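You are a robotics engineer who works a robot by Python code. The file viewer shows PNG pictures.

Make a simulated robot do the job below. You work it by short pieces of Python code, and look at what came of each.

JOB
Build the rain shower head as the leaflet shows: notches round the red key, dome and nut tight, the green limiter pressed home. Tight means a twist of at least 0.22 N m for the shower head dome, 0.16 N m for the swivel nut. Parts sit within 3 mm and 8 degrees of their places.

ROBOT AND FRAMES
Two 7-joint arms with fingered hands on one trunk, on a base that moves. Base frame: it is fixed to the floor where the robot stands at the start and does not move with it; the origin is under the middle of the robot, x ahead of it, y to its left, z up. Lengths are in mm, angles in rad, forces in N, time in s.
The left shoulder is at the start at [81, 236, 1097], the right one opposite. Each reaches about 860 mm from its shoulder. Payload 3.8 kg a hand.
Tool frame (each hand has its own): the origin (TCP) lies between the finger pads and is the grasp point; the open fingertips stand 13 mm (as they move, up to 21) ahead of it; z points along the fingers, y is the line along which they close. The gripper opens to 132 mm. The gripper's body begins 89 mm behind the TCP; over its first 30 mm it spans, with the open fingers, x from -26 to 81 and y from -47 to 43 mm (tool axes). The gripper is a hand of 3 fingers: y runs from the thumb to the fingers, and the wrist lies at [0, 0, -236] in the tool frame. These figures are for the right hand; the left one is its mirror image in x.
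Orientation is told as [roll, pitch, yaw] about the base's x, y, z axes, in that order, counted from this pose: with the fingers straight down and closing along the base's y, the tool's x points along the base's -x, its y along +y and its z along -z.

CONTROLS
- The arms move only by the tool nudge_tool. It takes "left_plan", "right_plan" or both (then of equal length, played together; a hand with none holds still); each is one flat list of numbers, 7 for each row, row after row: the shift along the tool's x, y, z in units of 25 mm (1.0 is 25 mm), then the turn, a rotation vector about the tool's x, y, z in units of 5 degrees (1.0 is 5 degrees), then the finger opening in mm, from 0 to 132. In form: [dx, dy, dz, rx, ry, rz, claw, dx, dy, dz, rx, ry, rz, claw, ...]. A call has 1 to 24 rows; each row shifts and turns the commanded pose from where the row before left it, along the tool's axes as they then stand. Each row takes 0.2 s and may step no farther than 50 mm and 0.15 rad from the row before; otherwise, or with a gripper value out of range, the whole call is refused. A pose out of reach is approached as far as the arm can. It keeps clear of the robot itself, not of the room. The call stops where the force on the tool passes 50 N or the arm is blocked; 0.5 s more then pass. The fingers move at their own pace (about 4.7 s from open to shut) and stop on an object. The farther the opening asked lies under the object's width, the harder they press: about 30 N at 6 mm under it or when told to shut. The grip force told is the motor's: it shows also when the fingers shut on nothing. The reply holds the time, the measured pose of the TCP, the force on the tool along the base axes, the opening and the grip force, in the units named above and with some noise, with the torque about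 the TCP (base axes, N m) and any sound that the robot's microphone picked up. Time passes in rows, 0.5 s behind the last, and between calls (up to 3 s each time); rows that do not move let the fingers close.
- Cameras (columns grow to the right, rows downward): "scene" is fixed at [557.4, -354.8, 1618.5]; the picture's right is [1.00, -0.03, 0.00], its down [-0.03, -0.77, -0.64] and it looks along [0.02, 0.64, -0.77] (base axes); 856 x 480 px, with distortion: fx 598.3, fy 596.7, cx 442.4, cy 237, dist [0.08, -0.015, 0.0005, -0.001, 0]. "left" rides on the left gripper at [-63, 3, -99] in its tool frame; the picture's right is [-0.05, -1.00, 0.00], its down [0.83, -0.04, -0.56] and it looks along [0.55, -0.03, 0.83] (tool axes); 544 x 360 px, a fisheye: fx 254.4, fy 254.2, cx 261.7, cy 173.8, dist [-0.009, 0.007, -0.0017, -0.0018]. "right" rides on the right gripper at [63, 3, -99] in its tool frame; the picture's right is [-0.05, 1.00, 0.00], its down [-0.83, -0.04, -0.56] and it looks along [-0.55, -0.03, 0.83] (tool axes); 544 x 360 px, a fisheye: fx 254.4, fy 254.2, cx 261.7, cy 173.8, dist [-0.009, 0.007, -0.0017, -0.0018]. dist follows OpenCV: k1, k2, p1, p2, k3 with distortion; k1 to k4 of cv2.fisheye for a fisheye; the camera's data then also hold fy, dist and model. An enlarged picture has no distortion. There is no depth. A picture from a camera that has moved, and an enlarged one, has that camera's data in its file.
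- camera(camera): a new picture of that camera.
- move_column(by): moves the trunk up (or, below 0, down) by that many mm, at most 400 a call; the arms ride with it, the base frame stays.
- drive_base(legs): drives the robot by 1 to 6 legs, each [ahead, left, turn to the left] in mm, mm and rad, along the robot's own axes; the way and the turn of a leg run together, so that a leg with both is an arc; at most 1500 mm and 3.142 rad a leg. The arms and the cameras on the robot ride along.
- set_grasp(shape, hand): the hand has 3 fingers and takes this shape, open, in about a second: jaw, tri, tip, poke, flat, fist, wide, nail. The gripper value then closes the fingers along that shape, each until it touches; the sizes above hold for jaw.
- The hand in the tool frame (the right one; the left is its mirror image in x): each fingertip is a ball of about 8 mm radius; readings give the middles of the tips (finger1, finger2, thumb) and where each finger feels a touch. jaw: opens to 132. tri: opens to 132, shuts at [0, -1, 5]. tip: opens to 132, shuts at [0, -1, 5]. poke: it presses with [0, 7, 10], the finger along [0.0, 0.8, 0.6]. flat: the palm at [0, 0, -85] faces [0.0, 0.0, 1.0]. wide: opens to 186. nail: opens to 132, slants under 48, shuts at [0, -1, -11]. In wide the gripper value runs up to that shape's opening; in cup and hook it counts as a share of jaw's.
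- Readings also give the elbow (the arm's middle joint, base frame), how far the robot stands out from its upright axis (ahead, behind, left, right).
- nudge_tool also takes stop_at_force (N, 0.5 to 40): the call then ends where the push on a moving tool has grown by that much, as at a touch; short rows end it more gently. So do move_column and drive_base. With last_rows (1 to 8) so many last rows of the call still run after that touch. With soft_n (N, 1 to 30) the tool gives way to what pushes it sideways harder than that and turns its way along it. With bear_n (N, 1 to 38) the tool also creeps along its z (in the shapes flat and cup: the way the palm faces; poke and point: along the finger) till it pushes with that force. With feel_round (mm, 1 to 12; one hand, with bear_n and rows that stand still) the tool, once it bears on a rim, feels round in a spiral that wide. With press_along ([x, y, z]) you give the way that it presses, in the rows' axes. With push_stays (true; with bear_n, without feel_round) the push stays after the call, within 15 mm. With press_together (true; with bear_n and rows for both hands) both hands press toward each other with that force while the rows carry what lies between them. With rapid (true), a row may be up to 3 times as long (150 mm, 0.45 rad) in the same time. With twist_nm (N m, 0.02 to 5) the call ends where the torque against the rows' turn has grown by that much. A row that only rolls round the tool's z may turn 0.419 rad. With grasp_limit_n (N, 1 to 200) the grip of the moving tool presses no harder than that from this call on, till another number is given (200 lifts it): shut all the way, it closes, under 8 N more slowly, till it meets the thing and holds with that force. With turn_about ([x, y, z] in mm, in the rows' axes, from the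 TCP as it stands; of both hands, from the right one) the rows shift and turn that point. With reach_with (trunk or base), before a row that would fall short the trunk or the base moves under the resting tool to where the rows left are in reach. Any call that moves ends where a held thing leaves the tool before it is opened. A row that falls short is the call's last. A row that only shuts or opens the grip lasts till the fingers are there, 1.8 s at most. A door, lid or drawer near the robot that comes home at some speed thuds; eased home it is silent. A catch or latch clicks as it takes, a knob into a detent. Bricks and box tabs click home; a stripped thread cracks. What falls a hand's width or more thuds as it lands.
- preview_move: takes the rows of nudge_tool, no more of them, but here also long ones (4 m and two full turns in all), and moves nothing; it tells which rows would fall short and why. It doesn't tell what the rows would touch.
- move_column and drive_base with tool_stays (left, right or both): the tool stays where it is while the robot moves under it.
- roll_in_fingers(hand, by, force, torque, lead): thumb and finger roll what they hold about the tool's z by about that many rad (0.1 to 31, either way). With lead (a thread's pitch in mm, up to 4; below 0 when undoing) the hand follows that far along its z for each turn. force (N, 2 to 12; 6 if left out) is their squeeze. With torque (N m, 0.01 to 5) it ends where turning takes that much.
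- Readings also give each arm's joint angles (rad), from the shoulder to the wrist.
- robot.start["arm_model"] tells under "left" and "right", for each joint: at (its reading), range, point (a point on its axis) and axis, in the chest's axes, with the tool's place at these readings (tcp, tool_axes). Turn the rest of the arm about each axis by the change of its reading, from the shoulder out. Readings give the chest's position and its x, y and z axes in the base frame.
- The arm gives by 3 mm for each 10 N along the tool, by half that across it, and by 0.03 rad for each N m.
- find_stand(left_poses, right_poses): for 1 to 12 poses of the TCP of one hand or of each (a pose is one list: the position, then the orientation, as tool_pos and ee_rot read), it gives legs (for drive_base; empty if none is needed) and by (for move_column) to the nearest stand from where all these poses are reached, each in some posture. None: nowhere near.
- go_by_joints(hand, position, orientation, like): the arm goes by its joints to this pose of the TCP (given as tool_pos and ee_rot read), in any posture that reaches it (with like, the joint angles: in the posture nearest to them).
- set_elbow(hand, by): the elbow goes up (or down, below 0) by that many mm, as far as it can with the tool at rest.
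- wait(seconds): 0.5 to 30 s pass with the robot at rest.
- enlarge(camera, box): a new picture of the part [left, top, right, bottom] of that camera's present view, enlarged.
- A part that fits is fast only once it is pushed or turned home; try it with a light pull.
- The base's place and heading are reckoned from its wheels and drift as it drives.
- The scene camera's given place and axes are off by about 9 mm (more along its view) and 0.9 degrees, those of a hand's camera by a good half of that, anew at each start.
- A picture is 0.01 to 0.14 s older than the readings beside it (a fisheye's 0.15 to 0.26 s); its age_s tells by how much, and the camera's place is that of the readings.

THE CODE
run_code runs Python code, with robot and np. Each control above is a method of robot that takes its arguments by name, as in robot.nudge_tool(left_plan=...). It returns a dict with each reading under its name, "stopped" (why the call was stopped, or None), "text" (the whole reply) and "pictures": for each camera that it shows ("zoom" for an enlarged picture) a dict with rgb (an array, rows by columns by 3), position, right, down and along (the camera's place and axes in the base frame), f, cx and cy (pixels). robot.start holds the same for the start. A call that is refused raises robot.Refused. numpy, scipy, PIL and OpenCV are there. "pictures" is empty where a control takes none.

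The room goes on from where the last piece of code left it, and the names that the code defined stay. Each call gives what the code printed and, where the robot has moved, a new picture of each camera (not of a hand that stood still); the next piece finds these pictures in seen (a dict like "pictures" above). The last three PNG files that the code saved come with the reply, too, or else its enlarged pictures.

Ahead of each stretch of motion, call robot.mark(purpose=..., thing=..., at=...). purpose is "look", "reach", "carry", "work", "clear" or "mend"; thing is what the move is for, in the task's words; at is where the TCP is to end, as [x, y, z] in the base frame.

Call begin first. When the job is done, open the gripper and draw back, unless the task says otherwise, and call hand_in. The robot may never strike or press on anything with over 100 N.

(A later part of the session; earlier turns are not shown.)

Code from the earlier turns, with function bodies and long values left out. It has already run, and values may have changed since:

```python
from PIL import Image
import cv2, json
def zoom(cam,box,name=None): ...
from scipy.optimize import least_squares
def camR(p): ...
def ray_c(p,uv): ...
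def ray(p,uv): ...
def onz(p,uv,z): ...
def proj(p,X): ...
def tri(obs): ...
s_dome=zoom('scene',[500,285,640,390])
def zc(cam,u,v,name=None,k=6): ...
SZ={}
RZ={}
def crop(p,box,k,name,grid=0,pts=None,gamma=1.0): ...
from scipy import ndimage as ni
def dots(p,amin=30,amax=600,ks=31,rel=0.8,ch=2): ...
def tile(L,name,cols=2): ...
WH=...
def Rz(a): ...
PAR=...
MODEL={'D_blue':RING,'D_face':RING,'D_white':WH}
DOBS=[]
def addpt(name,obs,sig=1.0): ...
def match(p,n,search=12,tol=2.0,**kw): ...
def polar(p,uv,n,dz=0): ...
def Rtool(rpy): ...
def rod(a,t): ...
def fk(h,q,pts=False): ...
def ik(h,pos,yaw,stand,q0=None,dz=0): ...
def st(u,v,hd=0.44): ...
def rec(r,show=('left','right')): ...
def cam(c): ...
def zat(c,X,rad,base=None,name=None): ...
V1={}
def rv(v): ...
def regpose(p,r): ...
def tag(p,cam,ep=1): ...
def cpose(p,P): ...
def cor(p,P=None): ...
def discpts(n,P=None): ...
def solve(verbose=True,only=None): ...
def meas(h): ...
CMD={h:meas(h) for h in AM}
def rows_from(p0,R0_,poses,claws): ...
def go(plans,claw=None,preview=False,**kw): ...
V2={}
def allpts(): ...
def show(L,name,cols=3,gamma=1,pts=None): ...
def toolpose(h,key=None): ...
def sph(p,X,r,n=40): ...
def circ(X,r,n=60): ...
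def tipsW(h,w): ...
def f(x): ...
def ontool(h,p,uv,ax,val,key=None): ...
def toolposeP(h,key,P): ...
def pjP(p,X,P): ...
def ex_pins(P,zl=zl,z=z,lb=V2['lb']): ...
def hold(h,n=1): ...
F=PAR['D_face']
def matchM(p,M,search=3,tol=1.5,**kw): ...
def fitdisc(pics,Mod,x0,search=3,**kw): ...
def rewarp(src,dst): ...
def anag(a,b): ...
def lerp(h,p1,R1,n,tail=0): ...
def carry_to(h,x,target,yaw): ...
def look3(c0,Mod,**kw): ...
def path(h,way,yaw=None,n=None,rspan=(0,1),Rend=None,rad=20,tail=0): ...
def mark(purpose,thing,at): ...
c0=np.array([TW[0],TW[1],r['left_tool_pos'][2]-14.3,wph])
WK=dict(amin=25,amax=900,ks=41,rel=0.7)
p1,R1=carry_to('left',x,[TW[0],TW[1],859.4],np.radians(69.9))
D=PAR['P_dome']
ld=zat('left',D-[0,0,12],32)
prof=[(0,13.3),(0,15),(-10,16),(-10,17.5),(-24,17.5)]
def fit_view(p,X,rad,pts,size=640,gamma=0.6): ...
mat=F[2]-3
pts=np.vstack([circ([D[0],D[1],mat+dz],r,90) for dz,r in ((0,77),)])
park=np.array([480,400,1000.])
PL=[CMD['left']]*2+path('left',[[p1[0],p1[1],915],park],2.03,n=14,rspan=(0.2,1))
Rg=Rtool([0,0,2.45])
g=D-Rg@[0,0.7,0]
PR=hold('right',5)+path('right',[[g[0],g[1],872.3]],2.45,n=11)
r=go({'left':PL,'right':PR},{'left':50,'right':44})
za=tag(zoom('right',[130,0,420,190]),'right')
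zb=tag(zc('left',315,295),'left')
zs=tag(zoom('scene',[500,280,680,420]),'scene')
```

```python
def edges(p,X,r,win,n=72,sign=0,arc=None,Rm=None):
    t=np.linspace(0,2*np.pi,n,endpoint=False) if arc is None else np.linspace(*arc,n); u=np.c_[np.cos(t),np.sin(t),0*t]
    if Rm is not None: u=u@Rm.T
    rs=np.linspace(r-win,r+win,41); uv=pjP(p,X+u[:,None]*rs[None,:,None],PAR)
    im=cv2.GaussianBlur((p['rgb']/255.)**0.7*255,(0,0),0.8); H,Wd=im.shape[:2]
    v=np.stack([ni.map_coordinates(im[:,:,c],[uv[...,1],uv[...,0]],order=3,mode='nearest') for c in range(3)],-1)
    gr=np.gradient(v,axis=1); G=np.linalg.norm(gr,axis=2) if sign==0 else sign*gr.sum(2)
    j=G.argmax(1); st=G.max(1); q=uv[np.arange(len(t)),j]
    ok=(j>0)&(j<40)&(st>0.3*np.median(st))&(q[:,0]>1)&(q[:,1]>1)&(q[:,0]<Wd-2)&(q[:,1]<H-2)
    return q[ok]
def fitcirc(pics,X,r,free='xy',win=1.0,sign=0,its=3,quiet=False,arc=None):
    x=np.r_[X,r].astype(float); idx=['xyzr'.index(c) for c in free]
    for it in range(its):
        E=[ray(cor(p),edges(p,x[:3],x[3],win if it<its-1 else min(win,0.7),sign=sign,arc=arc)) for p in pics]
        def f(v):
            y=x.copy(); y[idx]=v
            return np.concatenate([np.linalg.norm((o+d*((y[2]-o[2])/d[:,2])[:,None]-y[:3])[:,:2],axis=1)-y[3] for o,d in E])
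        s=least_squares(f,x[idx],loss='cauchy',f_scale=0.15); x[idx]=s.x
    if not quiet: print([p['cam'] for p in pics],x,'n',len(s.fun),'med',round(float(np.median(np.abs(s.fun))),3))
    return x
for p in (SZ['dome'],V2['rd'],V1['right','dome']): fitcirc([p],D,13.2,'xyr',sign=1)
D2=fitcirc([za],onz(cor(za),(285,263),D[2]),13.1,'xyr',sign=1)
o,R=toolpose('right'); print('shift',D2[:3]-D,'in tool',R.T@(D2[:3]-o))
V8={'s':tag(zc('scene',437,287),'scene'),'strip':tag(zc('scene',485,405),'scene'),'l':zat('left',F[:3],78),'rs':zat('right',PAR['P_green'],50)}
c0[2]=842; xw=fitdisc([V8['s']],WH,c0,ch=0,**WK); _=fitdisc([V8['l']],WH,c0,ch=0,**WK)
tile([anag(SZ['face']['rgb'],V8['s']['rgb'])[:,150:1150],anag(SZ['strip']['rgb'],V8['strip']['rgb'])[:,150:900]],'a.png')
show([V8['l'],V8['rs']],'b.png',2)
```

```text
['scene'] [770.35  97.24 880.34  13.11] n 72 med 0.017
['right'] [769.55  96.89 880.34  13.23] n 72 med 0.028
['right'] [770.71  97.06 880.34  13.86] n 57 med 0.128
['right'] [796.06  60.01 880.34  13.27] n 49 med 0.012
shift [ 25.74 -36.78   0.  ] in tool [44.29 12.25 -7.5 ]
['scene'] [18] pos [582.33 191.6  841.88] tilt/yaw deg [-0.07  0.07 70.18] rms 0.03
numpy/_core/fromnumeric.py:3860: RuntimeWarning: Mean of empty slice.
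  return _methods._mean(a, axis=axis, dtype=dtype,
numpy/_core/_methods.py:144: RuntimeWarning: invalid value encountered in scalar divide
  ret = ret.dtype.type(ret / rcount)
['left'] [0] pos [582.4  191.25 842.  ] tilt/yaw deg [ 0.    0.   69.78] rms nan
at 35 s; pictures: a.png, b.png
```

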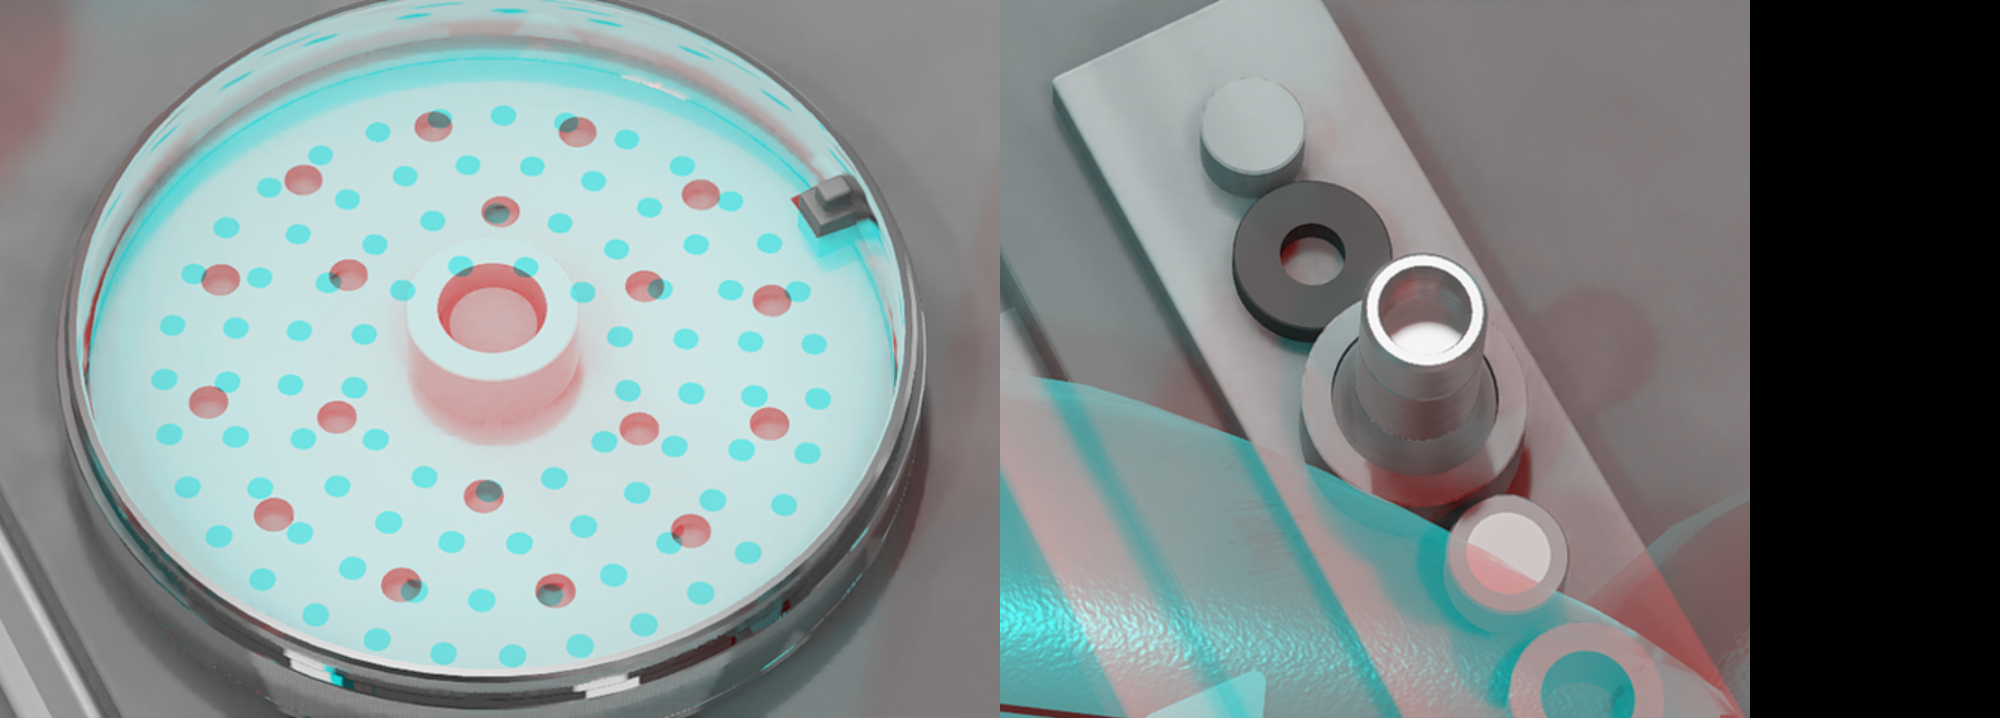

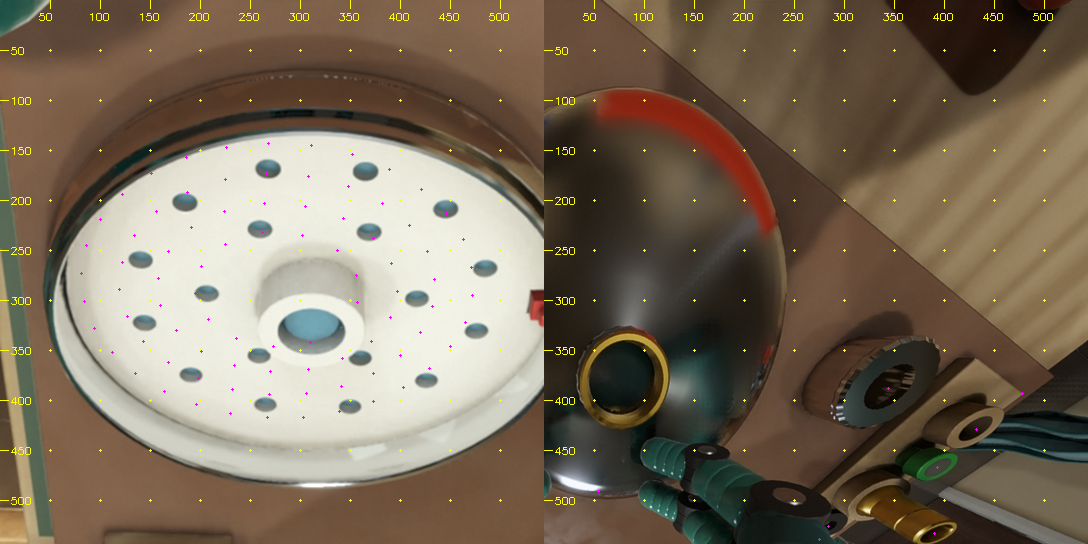

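```python
uv=proj(cor(zs),circ([D2[0],D2[1],838],77,200)); print(uv[:,0].min(),uv[:,0].max())
if abs(uv[:,0].max()-621)<6:
    pc=CMD['right'][0]; d=R@[44.3,11.5,0]; d[2]=-0.5; e=R@[10,11,0]; e[2]=0.7
    mark('reach','shower head dome',pc+d)
    r=go({'right':path('right',[pc+e,pc+d],n=7)})
    zb=zat('right',D2[:3],28); D3=fitcirc([zb],D2[:3],13.2,'xyr',sign=1,win=1.5); o,R=toolpose('right'); print('in tool',R.T@(D3[:3]-o))
    V8['l']=zat('left',F[:3],78); xl=fitdisc([V8['l']],WH,c0,ch=0,**WK)
    V8['ls']=zat('left',PAR['P_washer'],60)
    show([zb,V8['l'],V8['ls']],'a.png')
```

```text
245.85314682318537 620.4036079333009
t 37.3 stopped: None
  right pos [796.3, 61.6, 872.3] rot [0.006, -0.002, 2.446] F [0.2, -1.1, 0.7] T [-0.01, 0.01, 0.0] w 43.7 gf 0.0
    tips [[11.9, 30.0, 4.9], [-11.7, 30.8, 4.9], [-0.4, -31.2, 3.6]] q [1.681, 1.133, -1.091, 1.501, 1.555, -1.625, -2.869]
  extra {"right joints allow a turn about the tool's z of": [5.76, 0.0]}
    err [-1.13  1.48  0.5 ] [-3.34  5.37 -3.99]
['right'] [795.98  61.36 880.34  13.42] n 72 med 0.014
in tool [-0.76 -0.21 -8.21]
['left'] [18] pos [581.47 192.51 842.37] tilt/yaw deg [-0.02  0.13 70.16] rms 0.11
at 37 s; pictures: scene, right, a.png
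```

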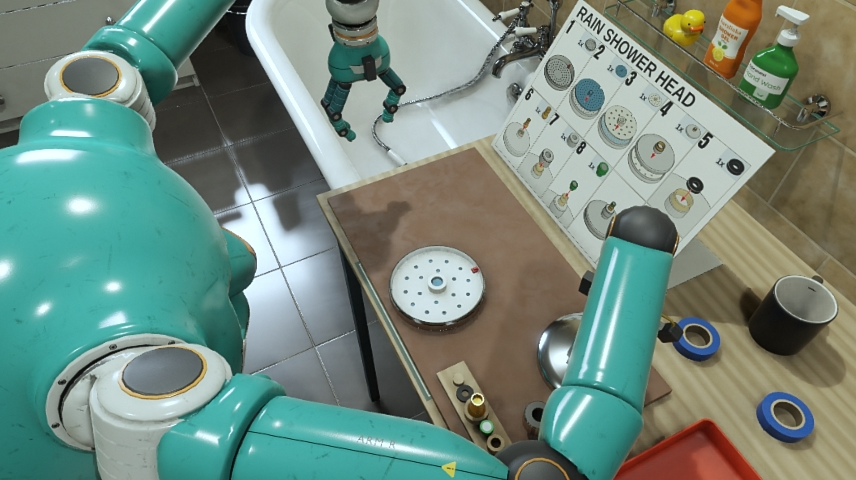

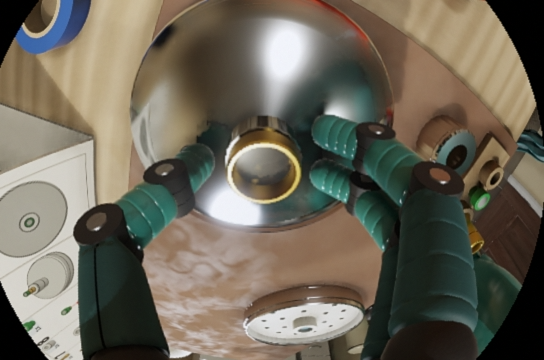

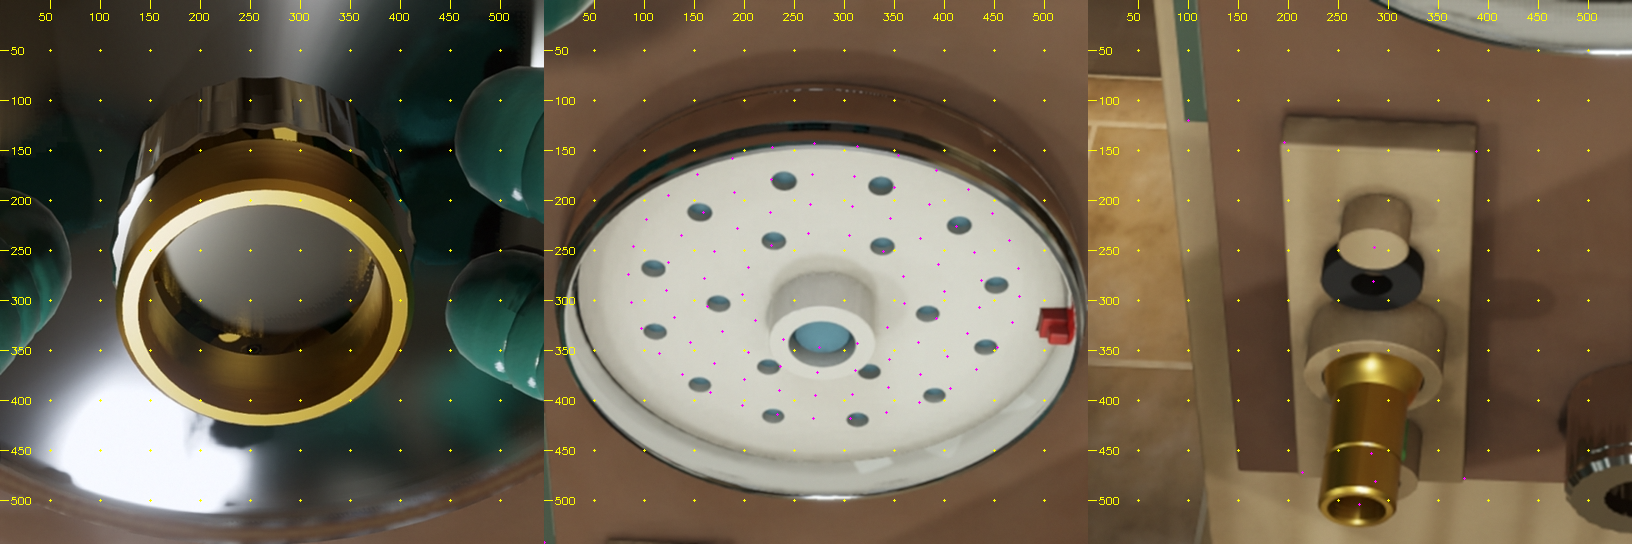

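```python
MODEL['D_w2']=WH; PAR['D_w2']=np.r_[xw[:3],xw[5]]
for k in ('s','l'): DOBS.append(match(V8[k],'D_w2',3,ch=0,**WK))
p=V8['ls']; addpt('A',[(p,(193,141.5))],1.5); addpt('B',[(p,(387.5,150.5))],1.5); addpt('peg',[(p,(286,248))],1.5); addpt('washer',[(p,(284,283))],1.5); addpt('stem',[(p,(269.5,505))],1.5); addpt('C',[(p,(376,480))],2)
LKEY=V8['l']['key']
solve(only=[k for k in PAR if k[0]=='P']); F=PAR['D_face']
r=go({'right':hold('right',3)},{'right':0},grasp_limit_n=200)
zb=zat('right',D2[:3],28); D3=fitcirc([zb],D3[:3],13.3,'xyr',sign=1,win=1.5); o,R=toolpose('right'); print('in tool',R.T@(D3[:3]-o))
show([zb],'a.png',1)
```

```text
D_w2 scene dots 18 matched 18 shift [18.  0.  0.]
D_w2 left dots 18 matched 18 shift [16.4  0.8 -0.8]
scene [ 8.4  -5.1  15.63 -0.28  0.4   0.17] +- [0.88 0.68 1.16 0.03 0.05 0.05]
left [  1.63   3.7  -10.18   0.04  -0.24  -0.02] +- [0.33 0.46 0.6  0.04 0.05 0.06]
right [-0.45  0.71  5.91 -0.37 -0.08  0.76] +- [0.38 0.52 0.72 0.04 0.06 0.07]
scale [99.98] +- [0.12]
D_blue [495.16 352.79 835.8  344.81] +- [0.28 0.24 0.79 0.07]
D_face [581.95 191.35 834.79 294.81] +- [0.27 0.24 0.79 0.07]
D_white [631.28 415.92 834.55  -0.2 ] +- [0.28 0.3  0.79 0.07]
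P_TC [371.38 413.81 819.7 ] +- [0.51 0.67 0.99]
P_MC [394.4  394.74 832.25] +- [0.51 1.02 1.48]
P_A [576.11  45.22 838.71] +- [0.43 0.41 0.82]
P_B [615.68  63.46 838.7 ] +- [0.44 0.44 0.82]
P_C [678.12 -71.99 838.75] +- [0.56 0.54 0.83]
P_D [638.92 -90.5  838.71] +- [0.58 0.54 0.83]
P_L1 [561.55  13.41 819.71] +- [0.49 0.46 0.98]
P_green [638.31 -39.39 855.52] +- [0.49 0.46 0.83]
P_stem [627.11 -13.45 880.47] +- [0.45 0.43 0.8 ]
P_nut [707.63 -26.04 855.49] +- [0.5  0.47 0.84]
P_washer [614.02  12.31 844.42] +- [0.44 0.41 0.84]
P_peg [606.03  31.78 848.16] +- [0.43 0.4  0.83]
P_cup [648.08 -59.19 851.73] +- [0.51 0.48 0.82]
P_dome [770.39  96.83 880.28] +- [0.44 0.44 0.86]
P_bknob [495.17 352.8  848.01] +- [0.3  0.26 0.99]
ep0 [ 0.88 -0.66 -0.13] +- [0.56 0.68 0.05]
G_pins [   39.69    -9.98     7.79 -2011.88  -886.3    532.92] +- [ 0.56  1.23  0.63 21.88 52.81 22.66]
D_w2 [582.16 191.79 841.55  70.19] +- [0.27 0.26 0.79 0.07]
[('right', 1.3), ('N_left_2.0', 2.1), ('N_right_5.6', 1.2), ('P_cup:N_right_2.0', 1.2), ('P_dome:N_right_5.6', 1.7)]
t 38.8 stopped: None
  right pos [796.4, 61.9, 872.5] rot [0.009, -0.003, 2.445] F [1.0, 0.5, 0.2] T [-0.1, 0.11, -0.04] w 25.7 gf 29.5
    tips [[12.8, 20.5, 4.6], [-11.8, 21.0, 5.2], [0.5, -20.2, 3.8]] q [1.684, 1.129, -1.093, 1.497, 1.557, -1.628, -2.871]
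  extra {'left_mean force': [-0.18, -0.04, -0.06], 'right_mean force': [0.37, 0.4, 0.28], 'right_touch': [[10.1, 16.8, 6.4], [-8.2, 16.8, 5.9], [1.2, -14.8, 4.3]], "right joints allow a turn about the tool's z of": [5.76, 0.0]}
    err [-1.03  1.78  0.7 ] [-5.    8.06 -4.99]
['right'] [795.    61.63 880.34  14.16] n 39 med 0.169
in tool [-0.65  0.23 -8.07]
at 39 s; pictures: scene, right, a.png
```

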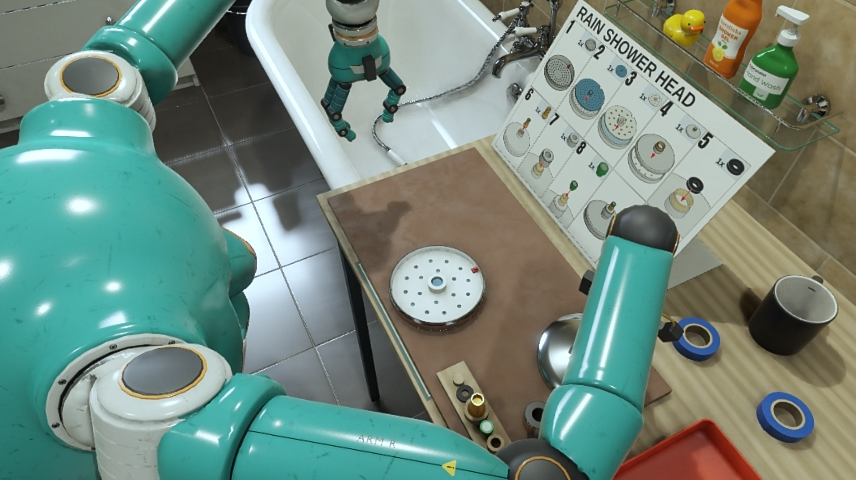

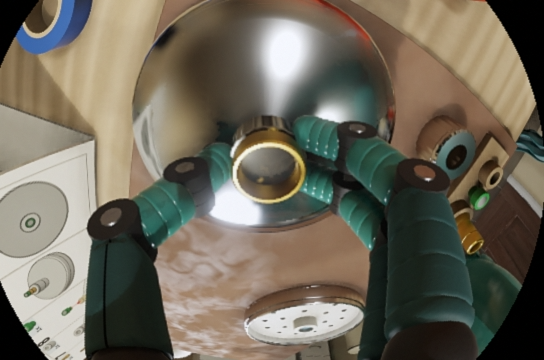

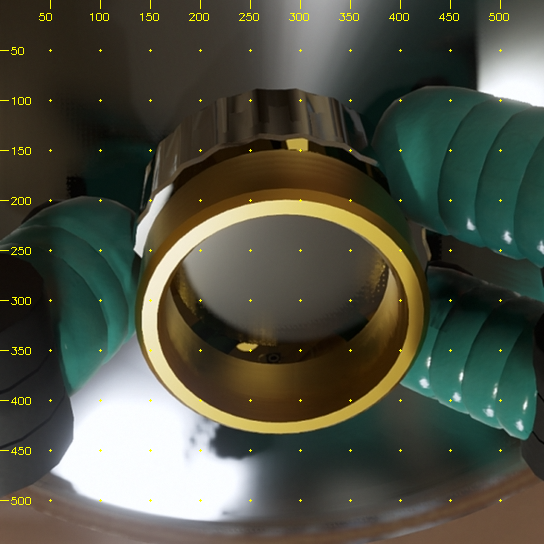

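```python
pc,Rc=CMD['right']; CMD['right']=(pc+[-0.6,0.9,0.3],Rc); pc=CMD['right'][0]
Rend=Rz(0.65)@Rtool([0.004,-0.001,2.45]); t=F[:3]-Rend@[-0.3,0.7,0]
mark('carry','shower head dome',[t[0],t[1],890])
P=path('right',[[pc[0],pc[1],915],[t[0],t[1],915],[t[0],t[1],899]],Rend=Rend,n=14,rspan=(0.3,0.9),tail=2)
go({'right':P},preview=True)
r=go({'right':P})
def lz(X,rad):
    p=zat('left',X,rad); p['key']=LKEY; return p
o,R=toolpose('right'); N=o+R@[-0.3,0.7,-8.1]
V9={'r':zat('right',N,28),'l':lz(N,30),'s':tag(zc('scene',437,280),'scene'),'rD':zat('right',N-[0,0,42],85),'lD':lz(N-[0,0,45],88)}
for k in 'rls': fitcirc([V9[k]],N,13.2,'xyr',sign=1,win=1.0)
pts=np.vstack([circ(N,13.2,24),circ(N-[0,0,48.3],77,90)])
show(V9.values(),'a.png',3,gamma=0.7,pts=pts)
```

```text
every row is in reach
right fingertips at the last pose, as now bent (base frame): [[594.0, 172.0, 895.0], [570.0, 173.0, 895.0], [584.0, 213.0, 895.0]]
t 42.2 stopped: None
  right pos [580.9, 193.5, 900.4] rot [0.009, -0.009, 3.095] F [-0.1, -1.0, -2.2] T [-0.03, -0.04, 0.0] w 25.7 gf 30.6
    tips [[12.8, 20.5, 4.6], [-11.8, 21.0, 5.2], [0.5, -20.2, 3.8]] q [1.829, 0.827, -1.112, 1.95, 1.614, -1.703, -2.742]
  extra {'left_mean force': [-0.06, 0.01, -0.01], 'right_mean force': [-0.13, 0.0, -1.89], 'right_touch': [[8.6, 17.2, 5.1], [-7.6, 16.3, 5.5], [0.3, -13.3, 3.4]], "right joints allow a turn about the tool's z of": [5.76, -0.175]}
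    err [-1.38  1.46  1.4 ] [-4.64  8.21 -4.97]
Traceback (most recent call last):
  File "code43", line 10, in <module>
    o,R=toolpose('right'); N=o+R@[-0.3,0.7,-8.1]
        ~~~~~~~~^^^^^^^^^
  File "code22", line 3, in toolpose
    key=key or 'N_%s_%.1f'%(h,ST['t']); o,R=CPOSE[key]; c=PAR.get(key,np.zeros(6)); o=o+R@c[:3]; R=R@rv(c[3:])
                                            ~~~~~^^^^^
KeyError: 'N_right_42.2'
at 42 s; pictures: scene, right
```

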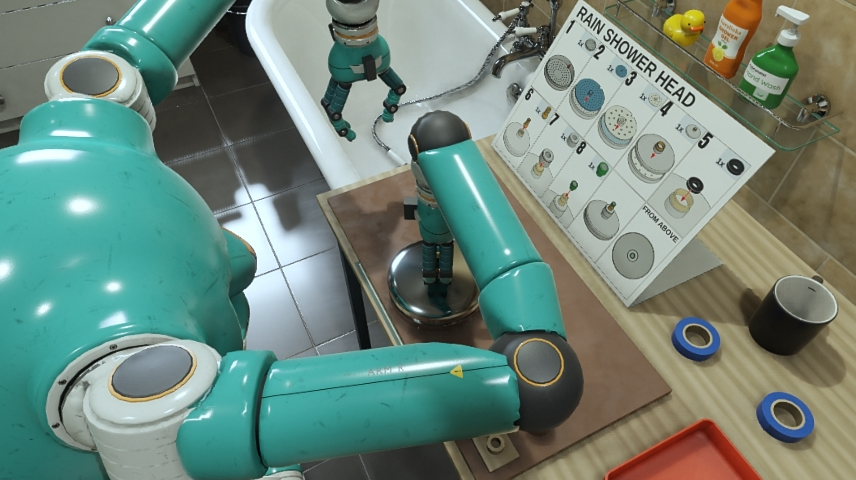

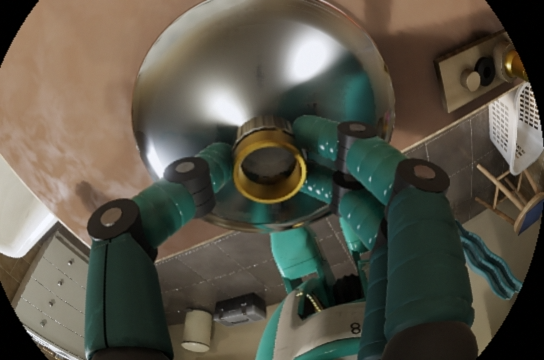

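```python
def tp(h='right'):
    cam(h); return toolpose(h)
o,R=tp(); N=o+R@[-0.3,0.7,-8.1]; print(o,N)
V9={'r':zat('right',N,28),'l':lz(N,30),'s':tag(zc('scene',437,285,k=5),'scene'),'rD':zat('right',N-[0,0,42],85),'lD':lz(N-[0,0,45],88)}
for k in 'rl': fitcirc([V9[k]],N,13.2,'xyr',sign=1,win=1.0)
pts=np.vstack([circ(N,13.2,24),circ(N-[0,0,48.3],77,90)])
tile([fit_view(V9['r'],N,25,pts),fit_view(V9['l'],N,25,pts)],'a.png')
_=crop(V9['s'],(150,0,700,479),2.5,'b.png',50,gamma=0.5,pts=proj(cor(V9['s']),pts))
tile([crop(V9[k],(0,0,544,544),1.8,None,50,gamma=0.5,pts=proj(cor(V9[k]),pts)) for k in ('rD','lD')],'c.png')
```

```text
[581.85 192.81 899.91] [581.6  192.19 908.02]
['right'] [580.95 190.77 908.02  13.49] n 62 med 0.053
['left'] [581.89 192.7  908.02  12.81] n 40 med 0.266
at 42 s; pictures: a.png, b.png, c.png
```

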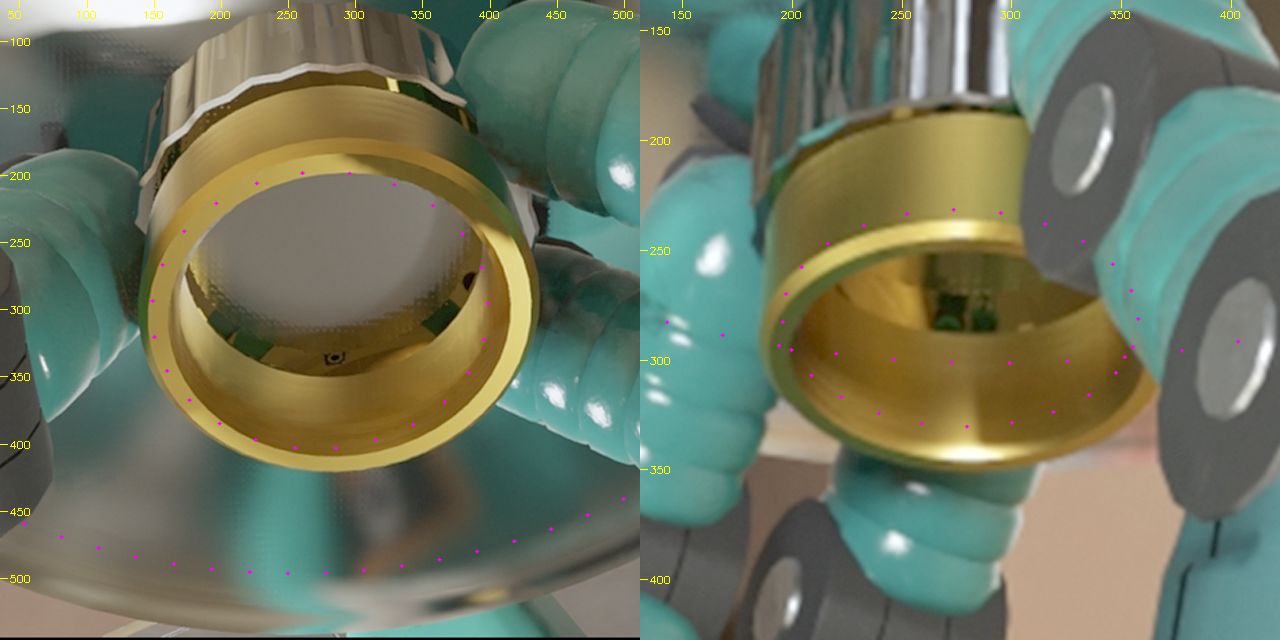

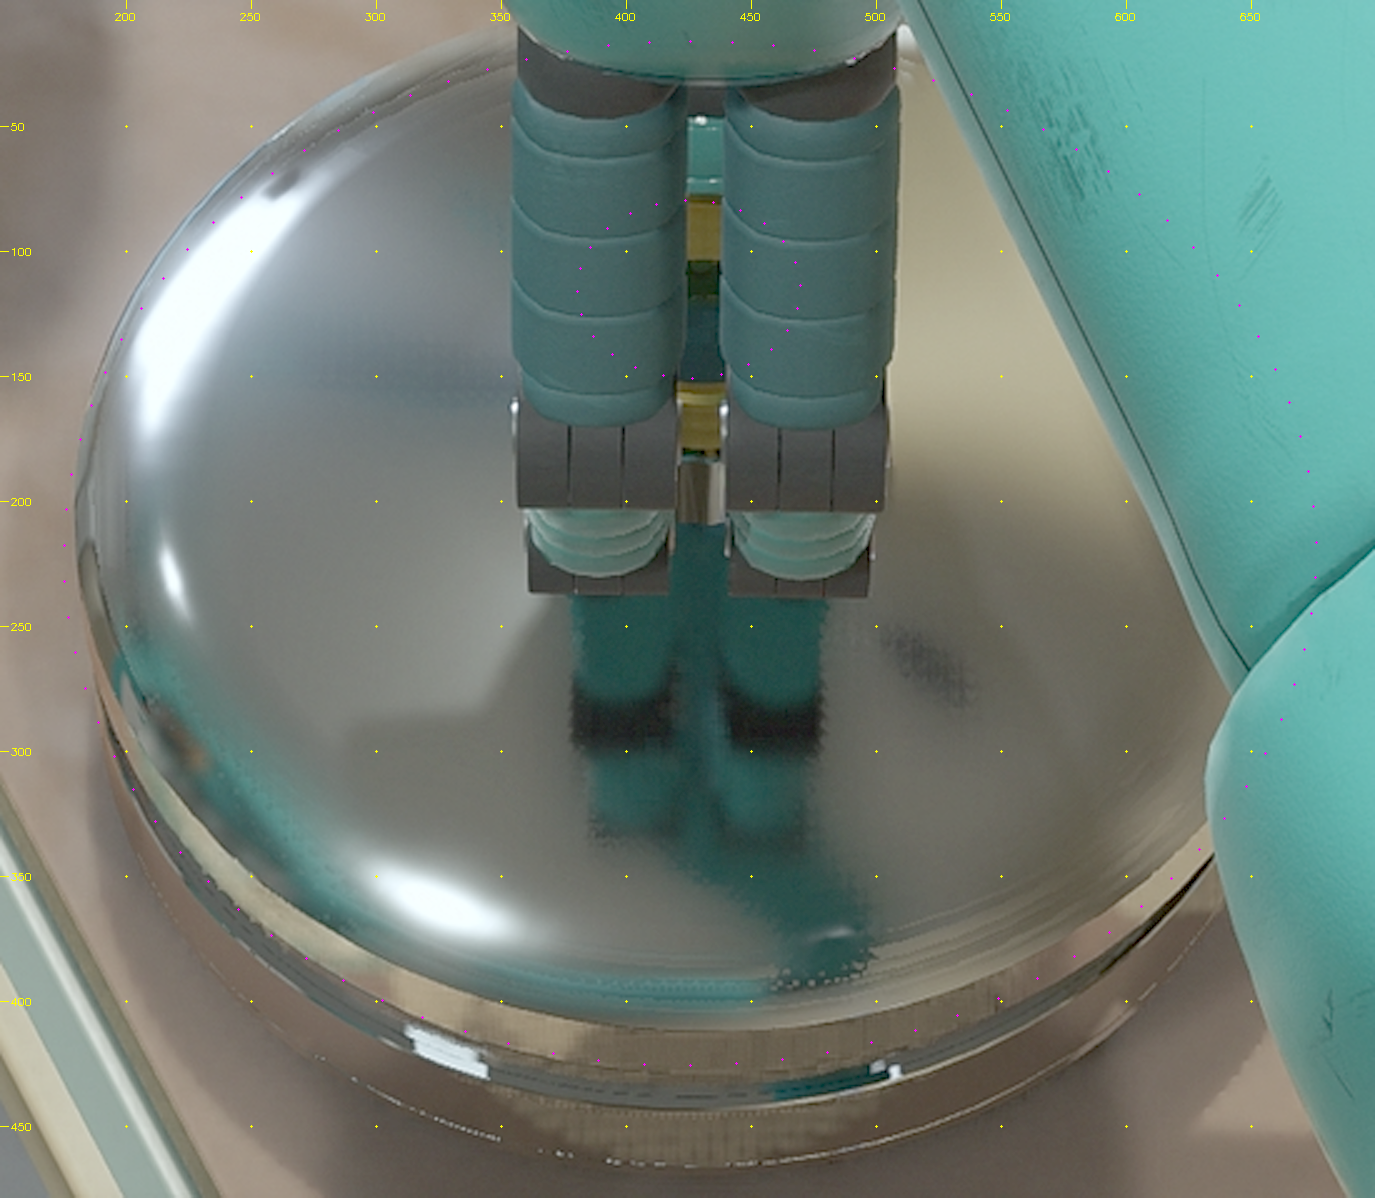

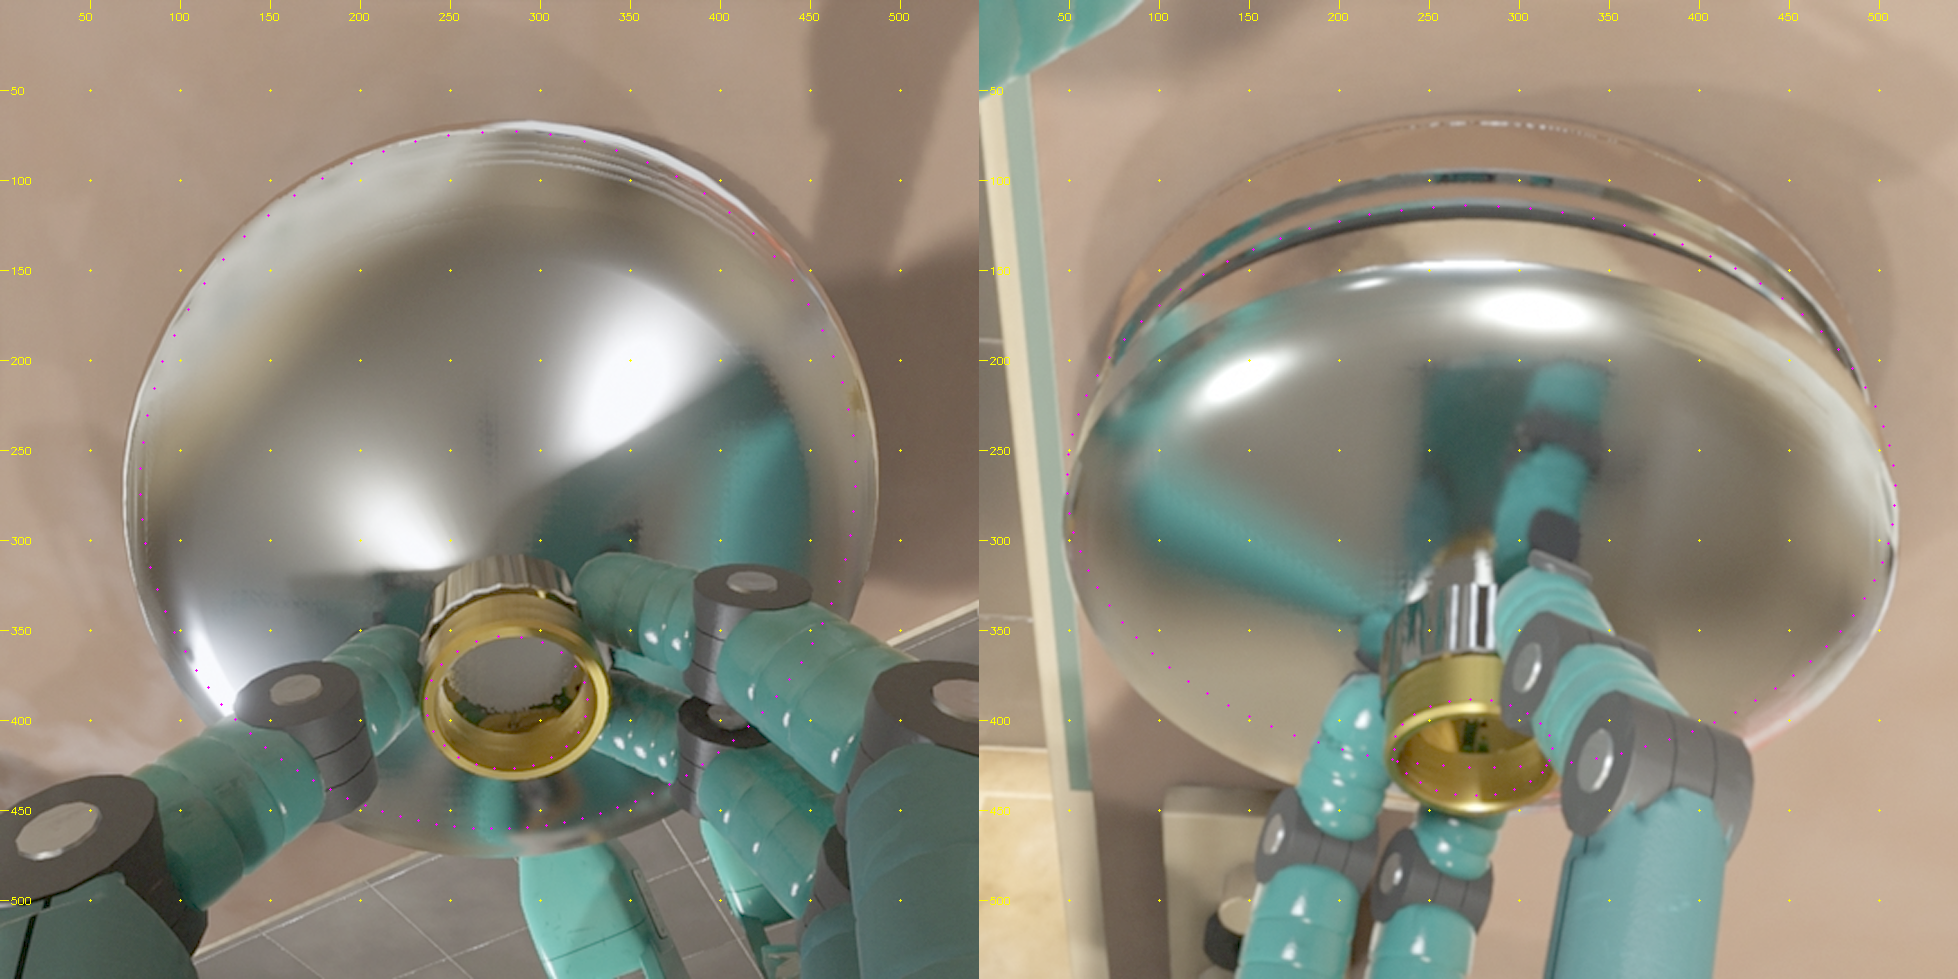

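```python
def fitcirc6(pics,X,r,win=1.0,sign=0,its=4,arc=None,tilt=(0,0)):
    x=np.r_[X,tilt].astype(float)
    for it in range(its):
        Rm=rv(np.r_[x[3:],0]); E=[ray(cor(p),edges(p,x[:3],r,win if it<its-1 else min(win,0.8),n=120,sign=sign,arc=arc,Rm=Rm)) for p in pics]
        def f(y):
            n=rv(np.r_[y[3:],0])[:,2]
            return np.concatenate([np.linalg.norm(o+d*(((y[:3]-o)@n)/(d@n))[:,None]-y[:3],axis=1)-r for o,d in E])
        s=least_squares(f,x,loss='cauchy',f_scale=0.15,x_scale=[1,1,1,.01,.01]); x=s.x
    print([p['cam'] for p in pics],x[:3],'tilt deg',np.degrees(x[3:]),'n',len(s.fun),'med',round(float(np.median(np.abs(s.fun))),3)); return x
print('reference on the mat')
a=fitcirc([za],D2[:3],13.15,'xyz',sign=1); b=fitcirc([za],a[:3]-[0,0,41],77,'xyr',win=2.5,its=4); b=fitcirc([za],a[:3]-[0,0,39],76,'xyr',win=2.5,its=4)
print('held')
a=fitcirc([V9['r']],[582.5,190.8,910.3],13.15,'xyz',sign=1); 
b=fitcirc([V9['rD']],a[:3]-[0,0,41],77,'xyr',win=2.5,its=4); b6=fitcirc6([V9['rD']],b[:3],b[3],win=1.5); a6=fitcirc6([V9['r']],a[:3],13.15,sign=1)
al=fitcirc([V9['l']],a[:3],13.15,'xy',sign=1,win=0.7)
bl=fitcirc([V9['l']],a[:3]-[0,0,10],16,'xy',sign=-1,win=0.7,arc=(1.9,3.3))
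for rr in (76,76.5,77): fitcirc([V9['lD']],a[:3]-[0,0,48.3],rr,'xy',sign=-1,win=2,arc=(0.9,3.1))
pts=np.vstack([circ(a[:3],13.15,24),circ(a[:3]-[0,0,48.3],76.5,90),circ(a[:3]-[0,0,41],76.5,90)])
tile([fit_view(V9[k],a[:3]-[0,0,45],85,pts,950,0.5) for k in ('s','lD')],'a.png')
```

```text
reference on the mat
['right'] [796.36  59.96 881.27  13.15] n 49 med 0.023
['right'] [795.93  60.02 840.27  76.95] n 43 med 0.059
['right'] [796.22  59.99 842.27  75.74] n 43 med 0.06
held
['right'] [582.46 190.73 910.16  13.15] n 62 med 0.037
['right'] [580.77 191.45 869.16  77.11] n 42 med 0.19
['right'] [581.69 190.43 868.35] tilt deg [1.83 1.77] n 82 med 0.065
['right'] [582.34 190.65 909.94] tilt deg [1.25 0.51] n 105 med 0.004
['left'] [582.9  190.89 910.16  13.15] n 33 med 0.092
['left'] [583.34 190.55 900.16  16.  ] n 70 med 0.065
['left'] [582.01 192.4  861.86  76.  ] n 56 med 0.056
['left'] [582.26 191.94 861.86  76.5 ] n 56 med 0.04
['left'] [582.54 191.47 861.86  77.  ] n 60 med 0.045
at 42 s; pictures: a.png
```

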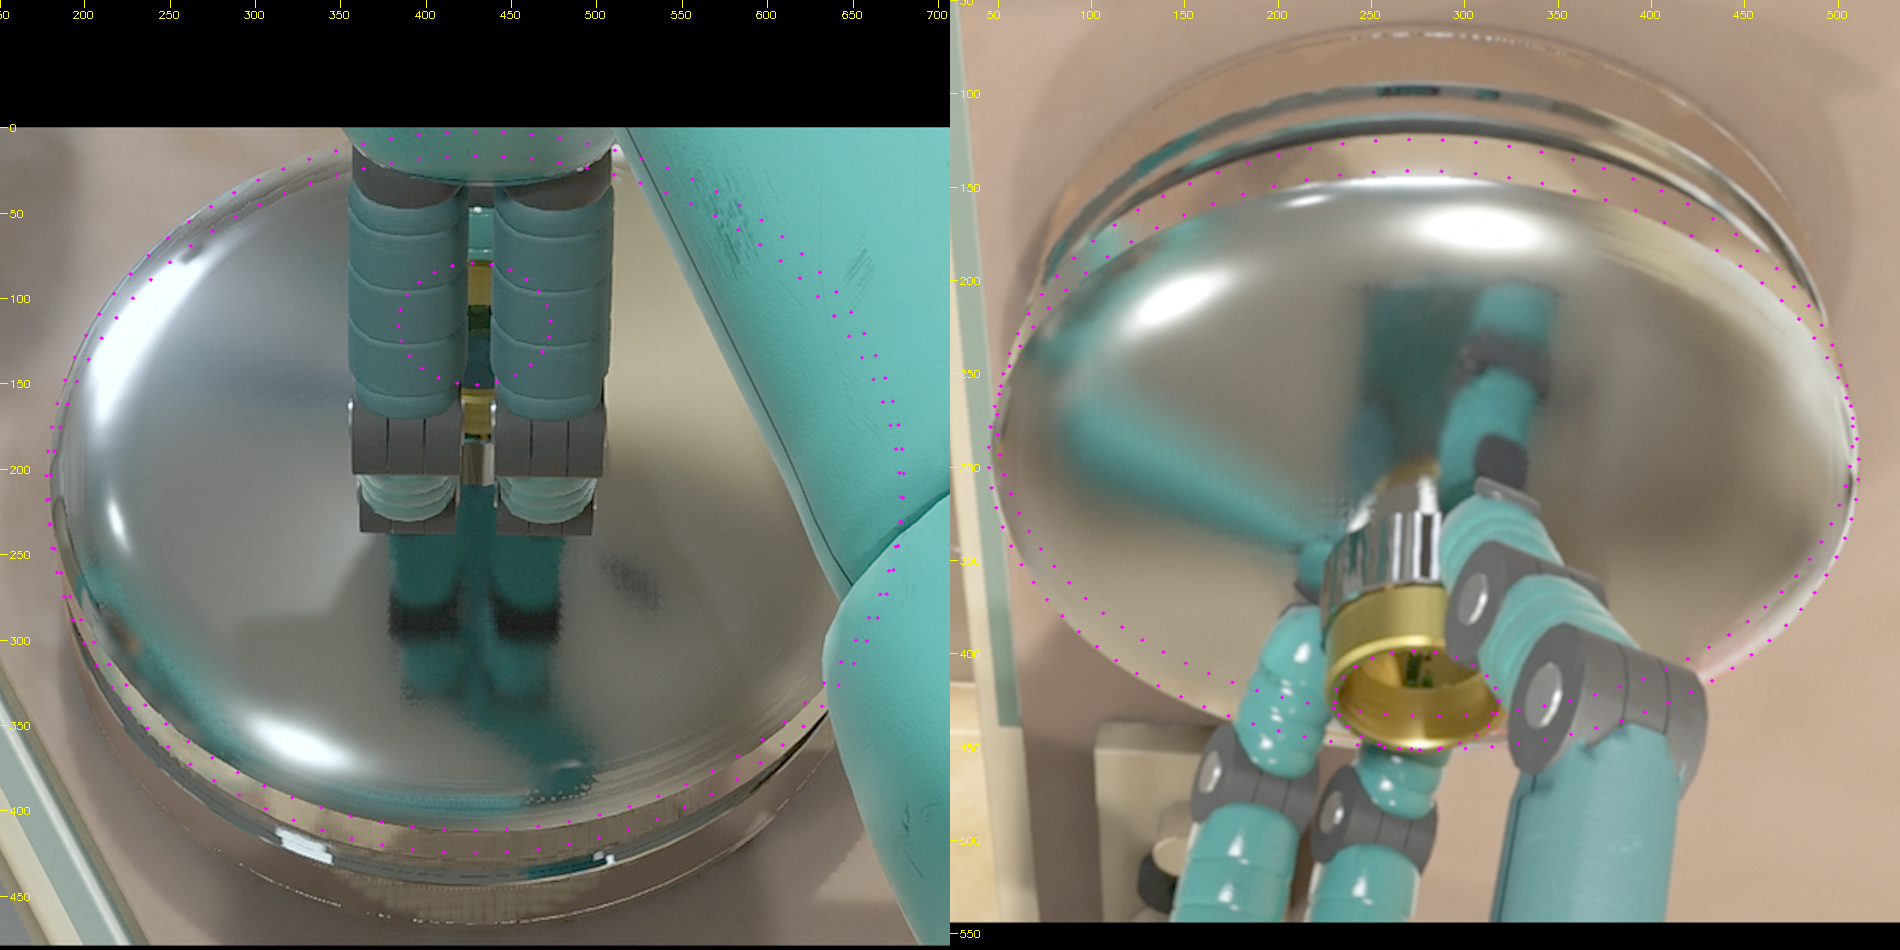

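```python
def edges(p,X,r,win,n=72,sign=0,arc=None,Rm=None):
    t=np.linspace(0,2*np.pi,n,endpoint=False) if arc is None else np.linspace(*arc,n); u=np.c_[np.cos(t),np.sin(t),0*t]
    if Rm is not None: u=u@Rm.T
    rs=np.linspace(r-win,r+win,41); uv=pjP(p,X+u[:,None]*rs[None,:,None],PAR)
    if 'sm' not in p: p['sm']=[ni.spline_filter(c) for c in cv2.GaussianBlur((p['rgb']/255.)**0.7*255,(0,0),0.9).transpose(2,0,1)]
    H,Wd=p['rgb'].shape[:2]
    v=np.stack([ni.map_coordinates(c,[uv[...,1],uv[...,0]],order=3,mode='nearest',prefilter=False) for c in p['sm']],-1)
    gr=np.gradient(v,axis=1); G=np.linalg.norm(gr,axis=2) if np.all(np.array(sign)==0) else (gr*sign).sum(2)
    j=G.argmax(1); st=G.max(1); i=np.arange(len(t)); jj=np.clip(j,1,39)
    den=G[i,jj-1]-2*G[i,jj]+G[i,jj+1]; dj=np.clip(0.5*(G[i,jj-1]-G[i,jj+1])/np.where(np.abs(den)>1e-9,den,1),-.5,.5)
    q=uv[i,jj]+dj[:,None]*(uv[i,jj+1]-uv[i,jj])
    ok=(j>0)&(j<40)&(st>0.3*np.median(st))&(q[:,0]>1)&(q[:,1]>1)&(q[:,0]<Wd-2)&(q[:,1]<H-2)
    return q[ok]
def fitbody(items,X,tilt=(0,0),free=5,its=4,tsig=0.2):
    """items: (pic,dz,r,sign,win,arc)"""
    x=np.r_[X,tilt].astype(float); t0=x[3:].copy()
    for it in range(its):
        Rm=rv(np.r_[x[3:],0]); E=[(*ray(cor(p),edges(p,x[:3]+Rm[:,2]*dz,r,win if it<its-1 else min(win,0.8),n=100 if arc is None else 50,sign=sg,arc=arc,Rm=Rm)),dz,r) for p,dz,r,sg,win,arc in items]
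        def f(v,det=False):
            y=x.copy(); y[:free]=v; n=rv(np.r_[y[3:],0])[:,2]
            L=[np.linalg.norm(o+d*(((y[:3]+n*dz-o)@n)/(d@n))[:,None]-y[:3]-n*dz,axis=1)-r for o,d,dz,r in E]
            return L if det else np.concatenate(L+[(y[3:]-t0)/tsig*0.1])
        s=least_squares(f,x[:free],loss='cauchy',f_scale=0.12,x_scale=[1,1,1,.01,.01][:free]); x[:free]=s.x
    print([i[0]['cam'] for i in items],x[:3],'tilt deg',np.degrees(x[3:]),[(len(l),round(float(np.median(l)),2),round(float(np.median(np.abs(l))),2)) for l in f(s.x,True)]); return x
xa=fitbody([(za,0,13.15,1,1,None),(za,-41,76.95,0,1.5,None)],[796.3,60,881.2])
xd=fitbody([(V9['r'],0,13.15,1,1,None),(V9['rD'],-41,76.95,0,1.5,None)],a[:3])
xd=fitbody([(V9['r'],0,13.15,1,1,None),(V9['rD'],-41,76.7,0,1.5,None)],a[:3])
for p,X in ((V2['rd'],D),(zb,D3[:3])): fitbody([(p,0,13.15,1,1,None)],X)
Rm=rv(np.r_[xd[3:],0]); E=edges(V9['rD'],xd[:3]-41*Rm[:,2],76.7,1.5,n=100,Rm=Rm)
_=crop(V9['rD'],(50,50,510,500),3,'a.png',50,gamma=0.6,pts=np.vstack([proj(cor(V9['rD']),circ([0,0,-41],76.7,200)@Rm.T+xd[:3])]))
```

```text
['right', 'right'] [796.35  59.95 881.19] tilt deg [0.06 0.29] [(71, 0.0, 0.02), (63, -0.01, 0.07)]
['right', 'right'] [582.19 190.67 909.7 ] tilt deg [0.74 1.17] [(88, -0.02, 0.04), (77, 0.02, 0.22)]
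['right', 'right'] [582.43 190.68 909.98] tilt deg [0.67 1.19] [(88, -0.04, 0.04), (74, 0.07, 0.15)]
['right'] [769.95  96.65 881.53] tilt deg [-0.35  0.07] [(100, -0.0, 0.01)]
['right'] [794.87  59.64 882.31] tilt deg [ 0.21 -0.2 ] [(100, 0.0, 0.01)]
at 42 s; pictures: a.png
```

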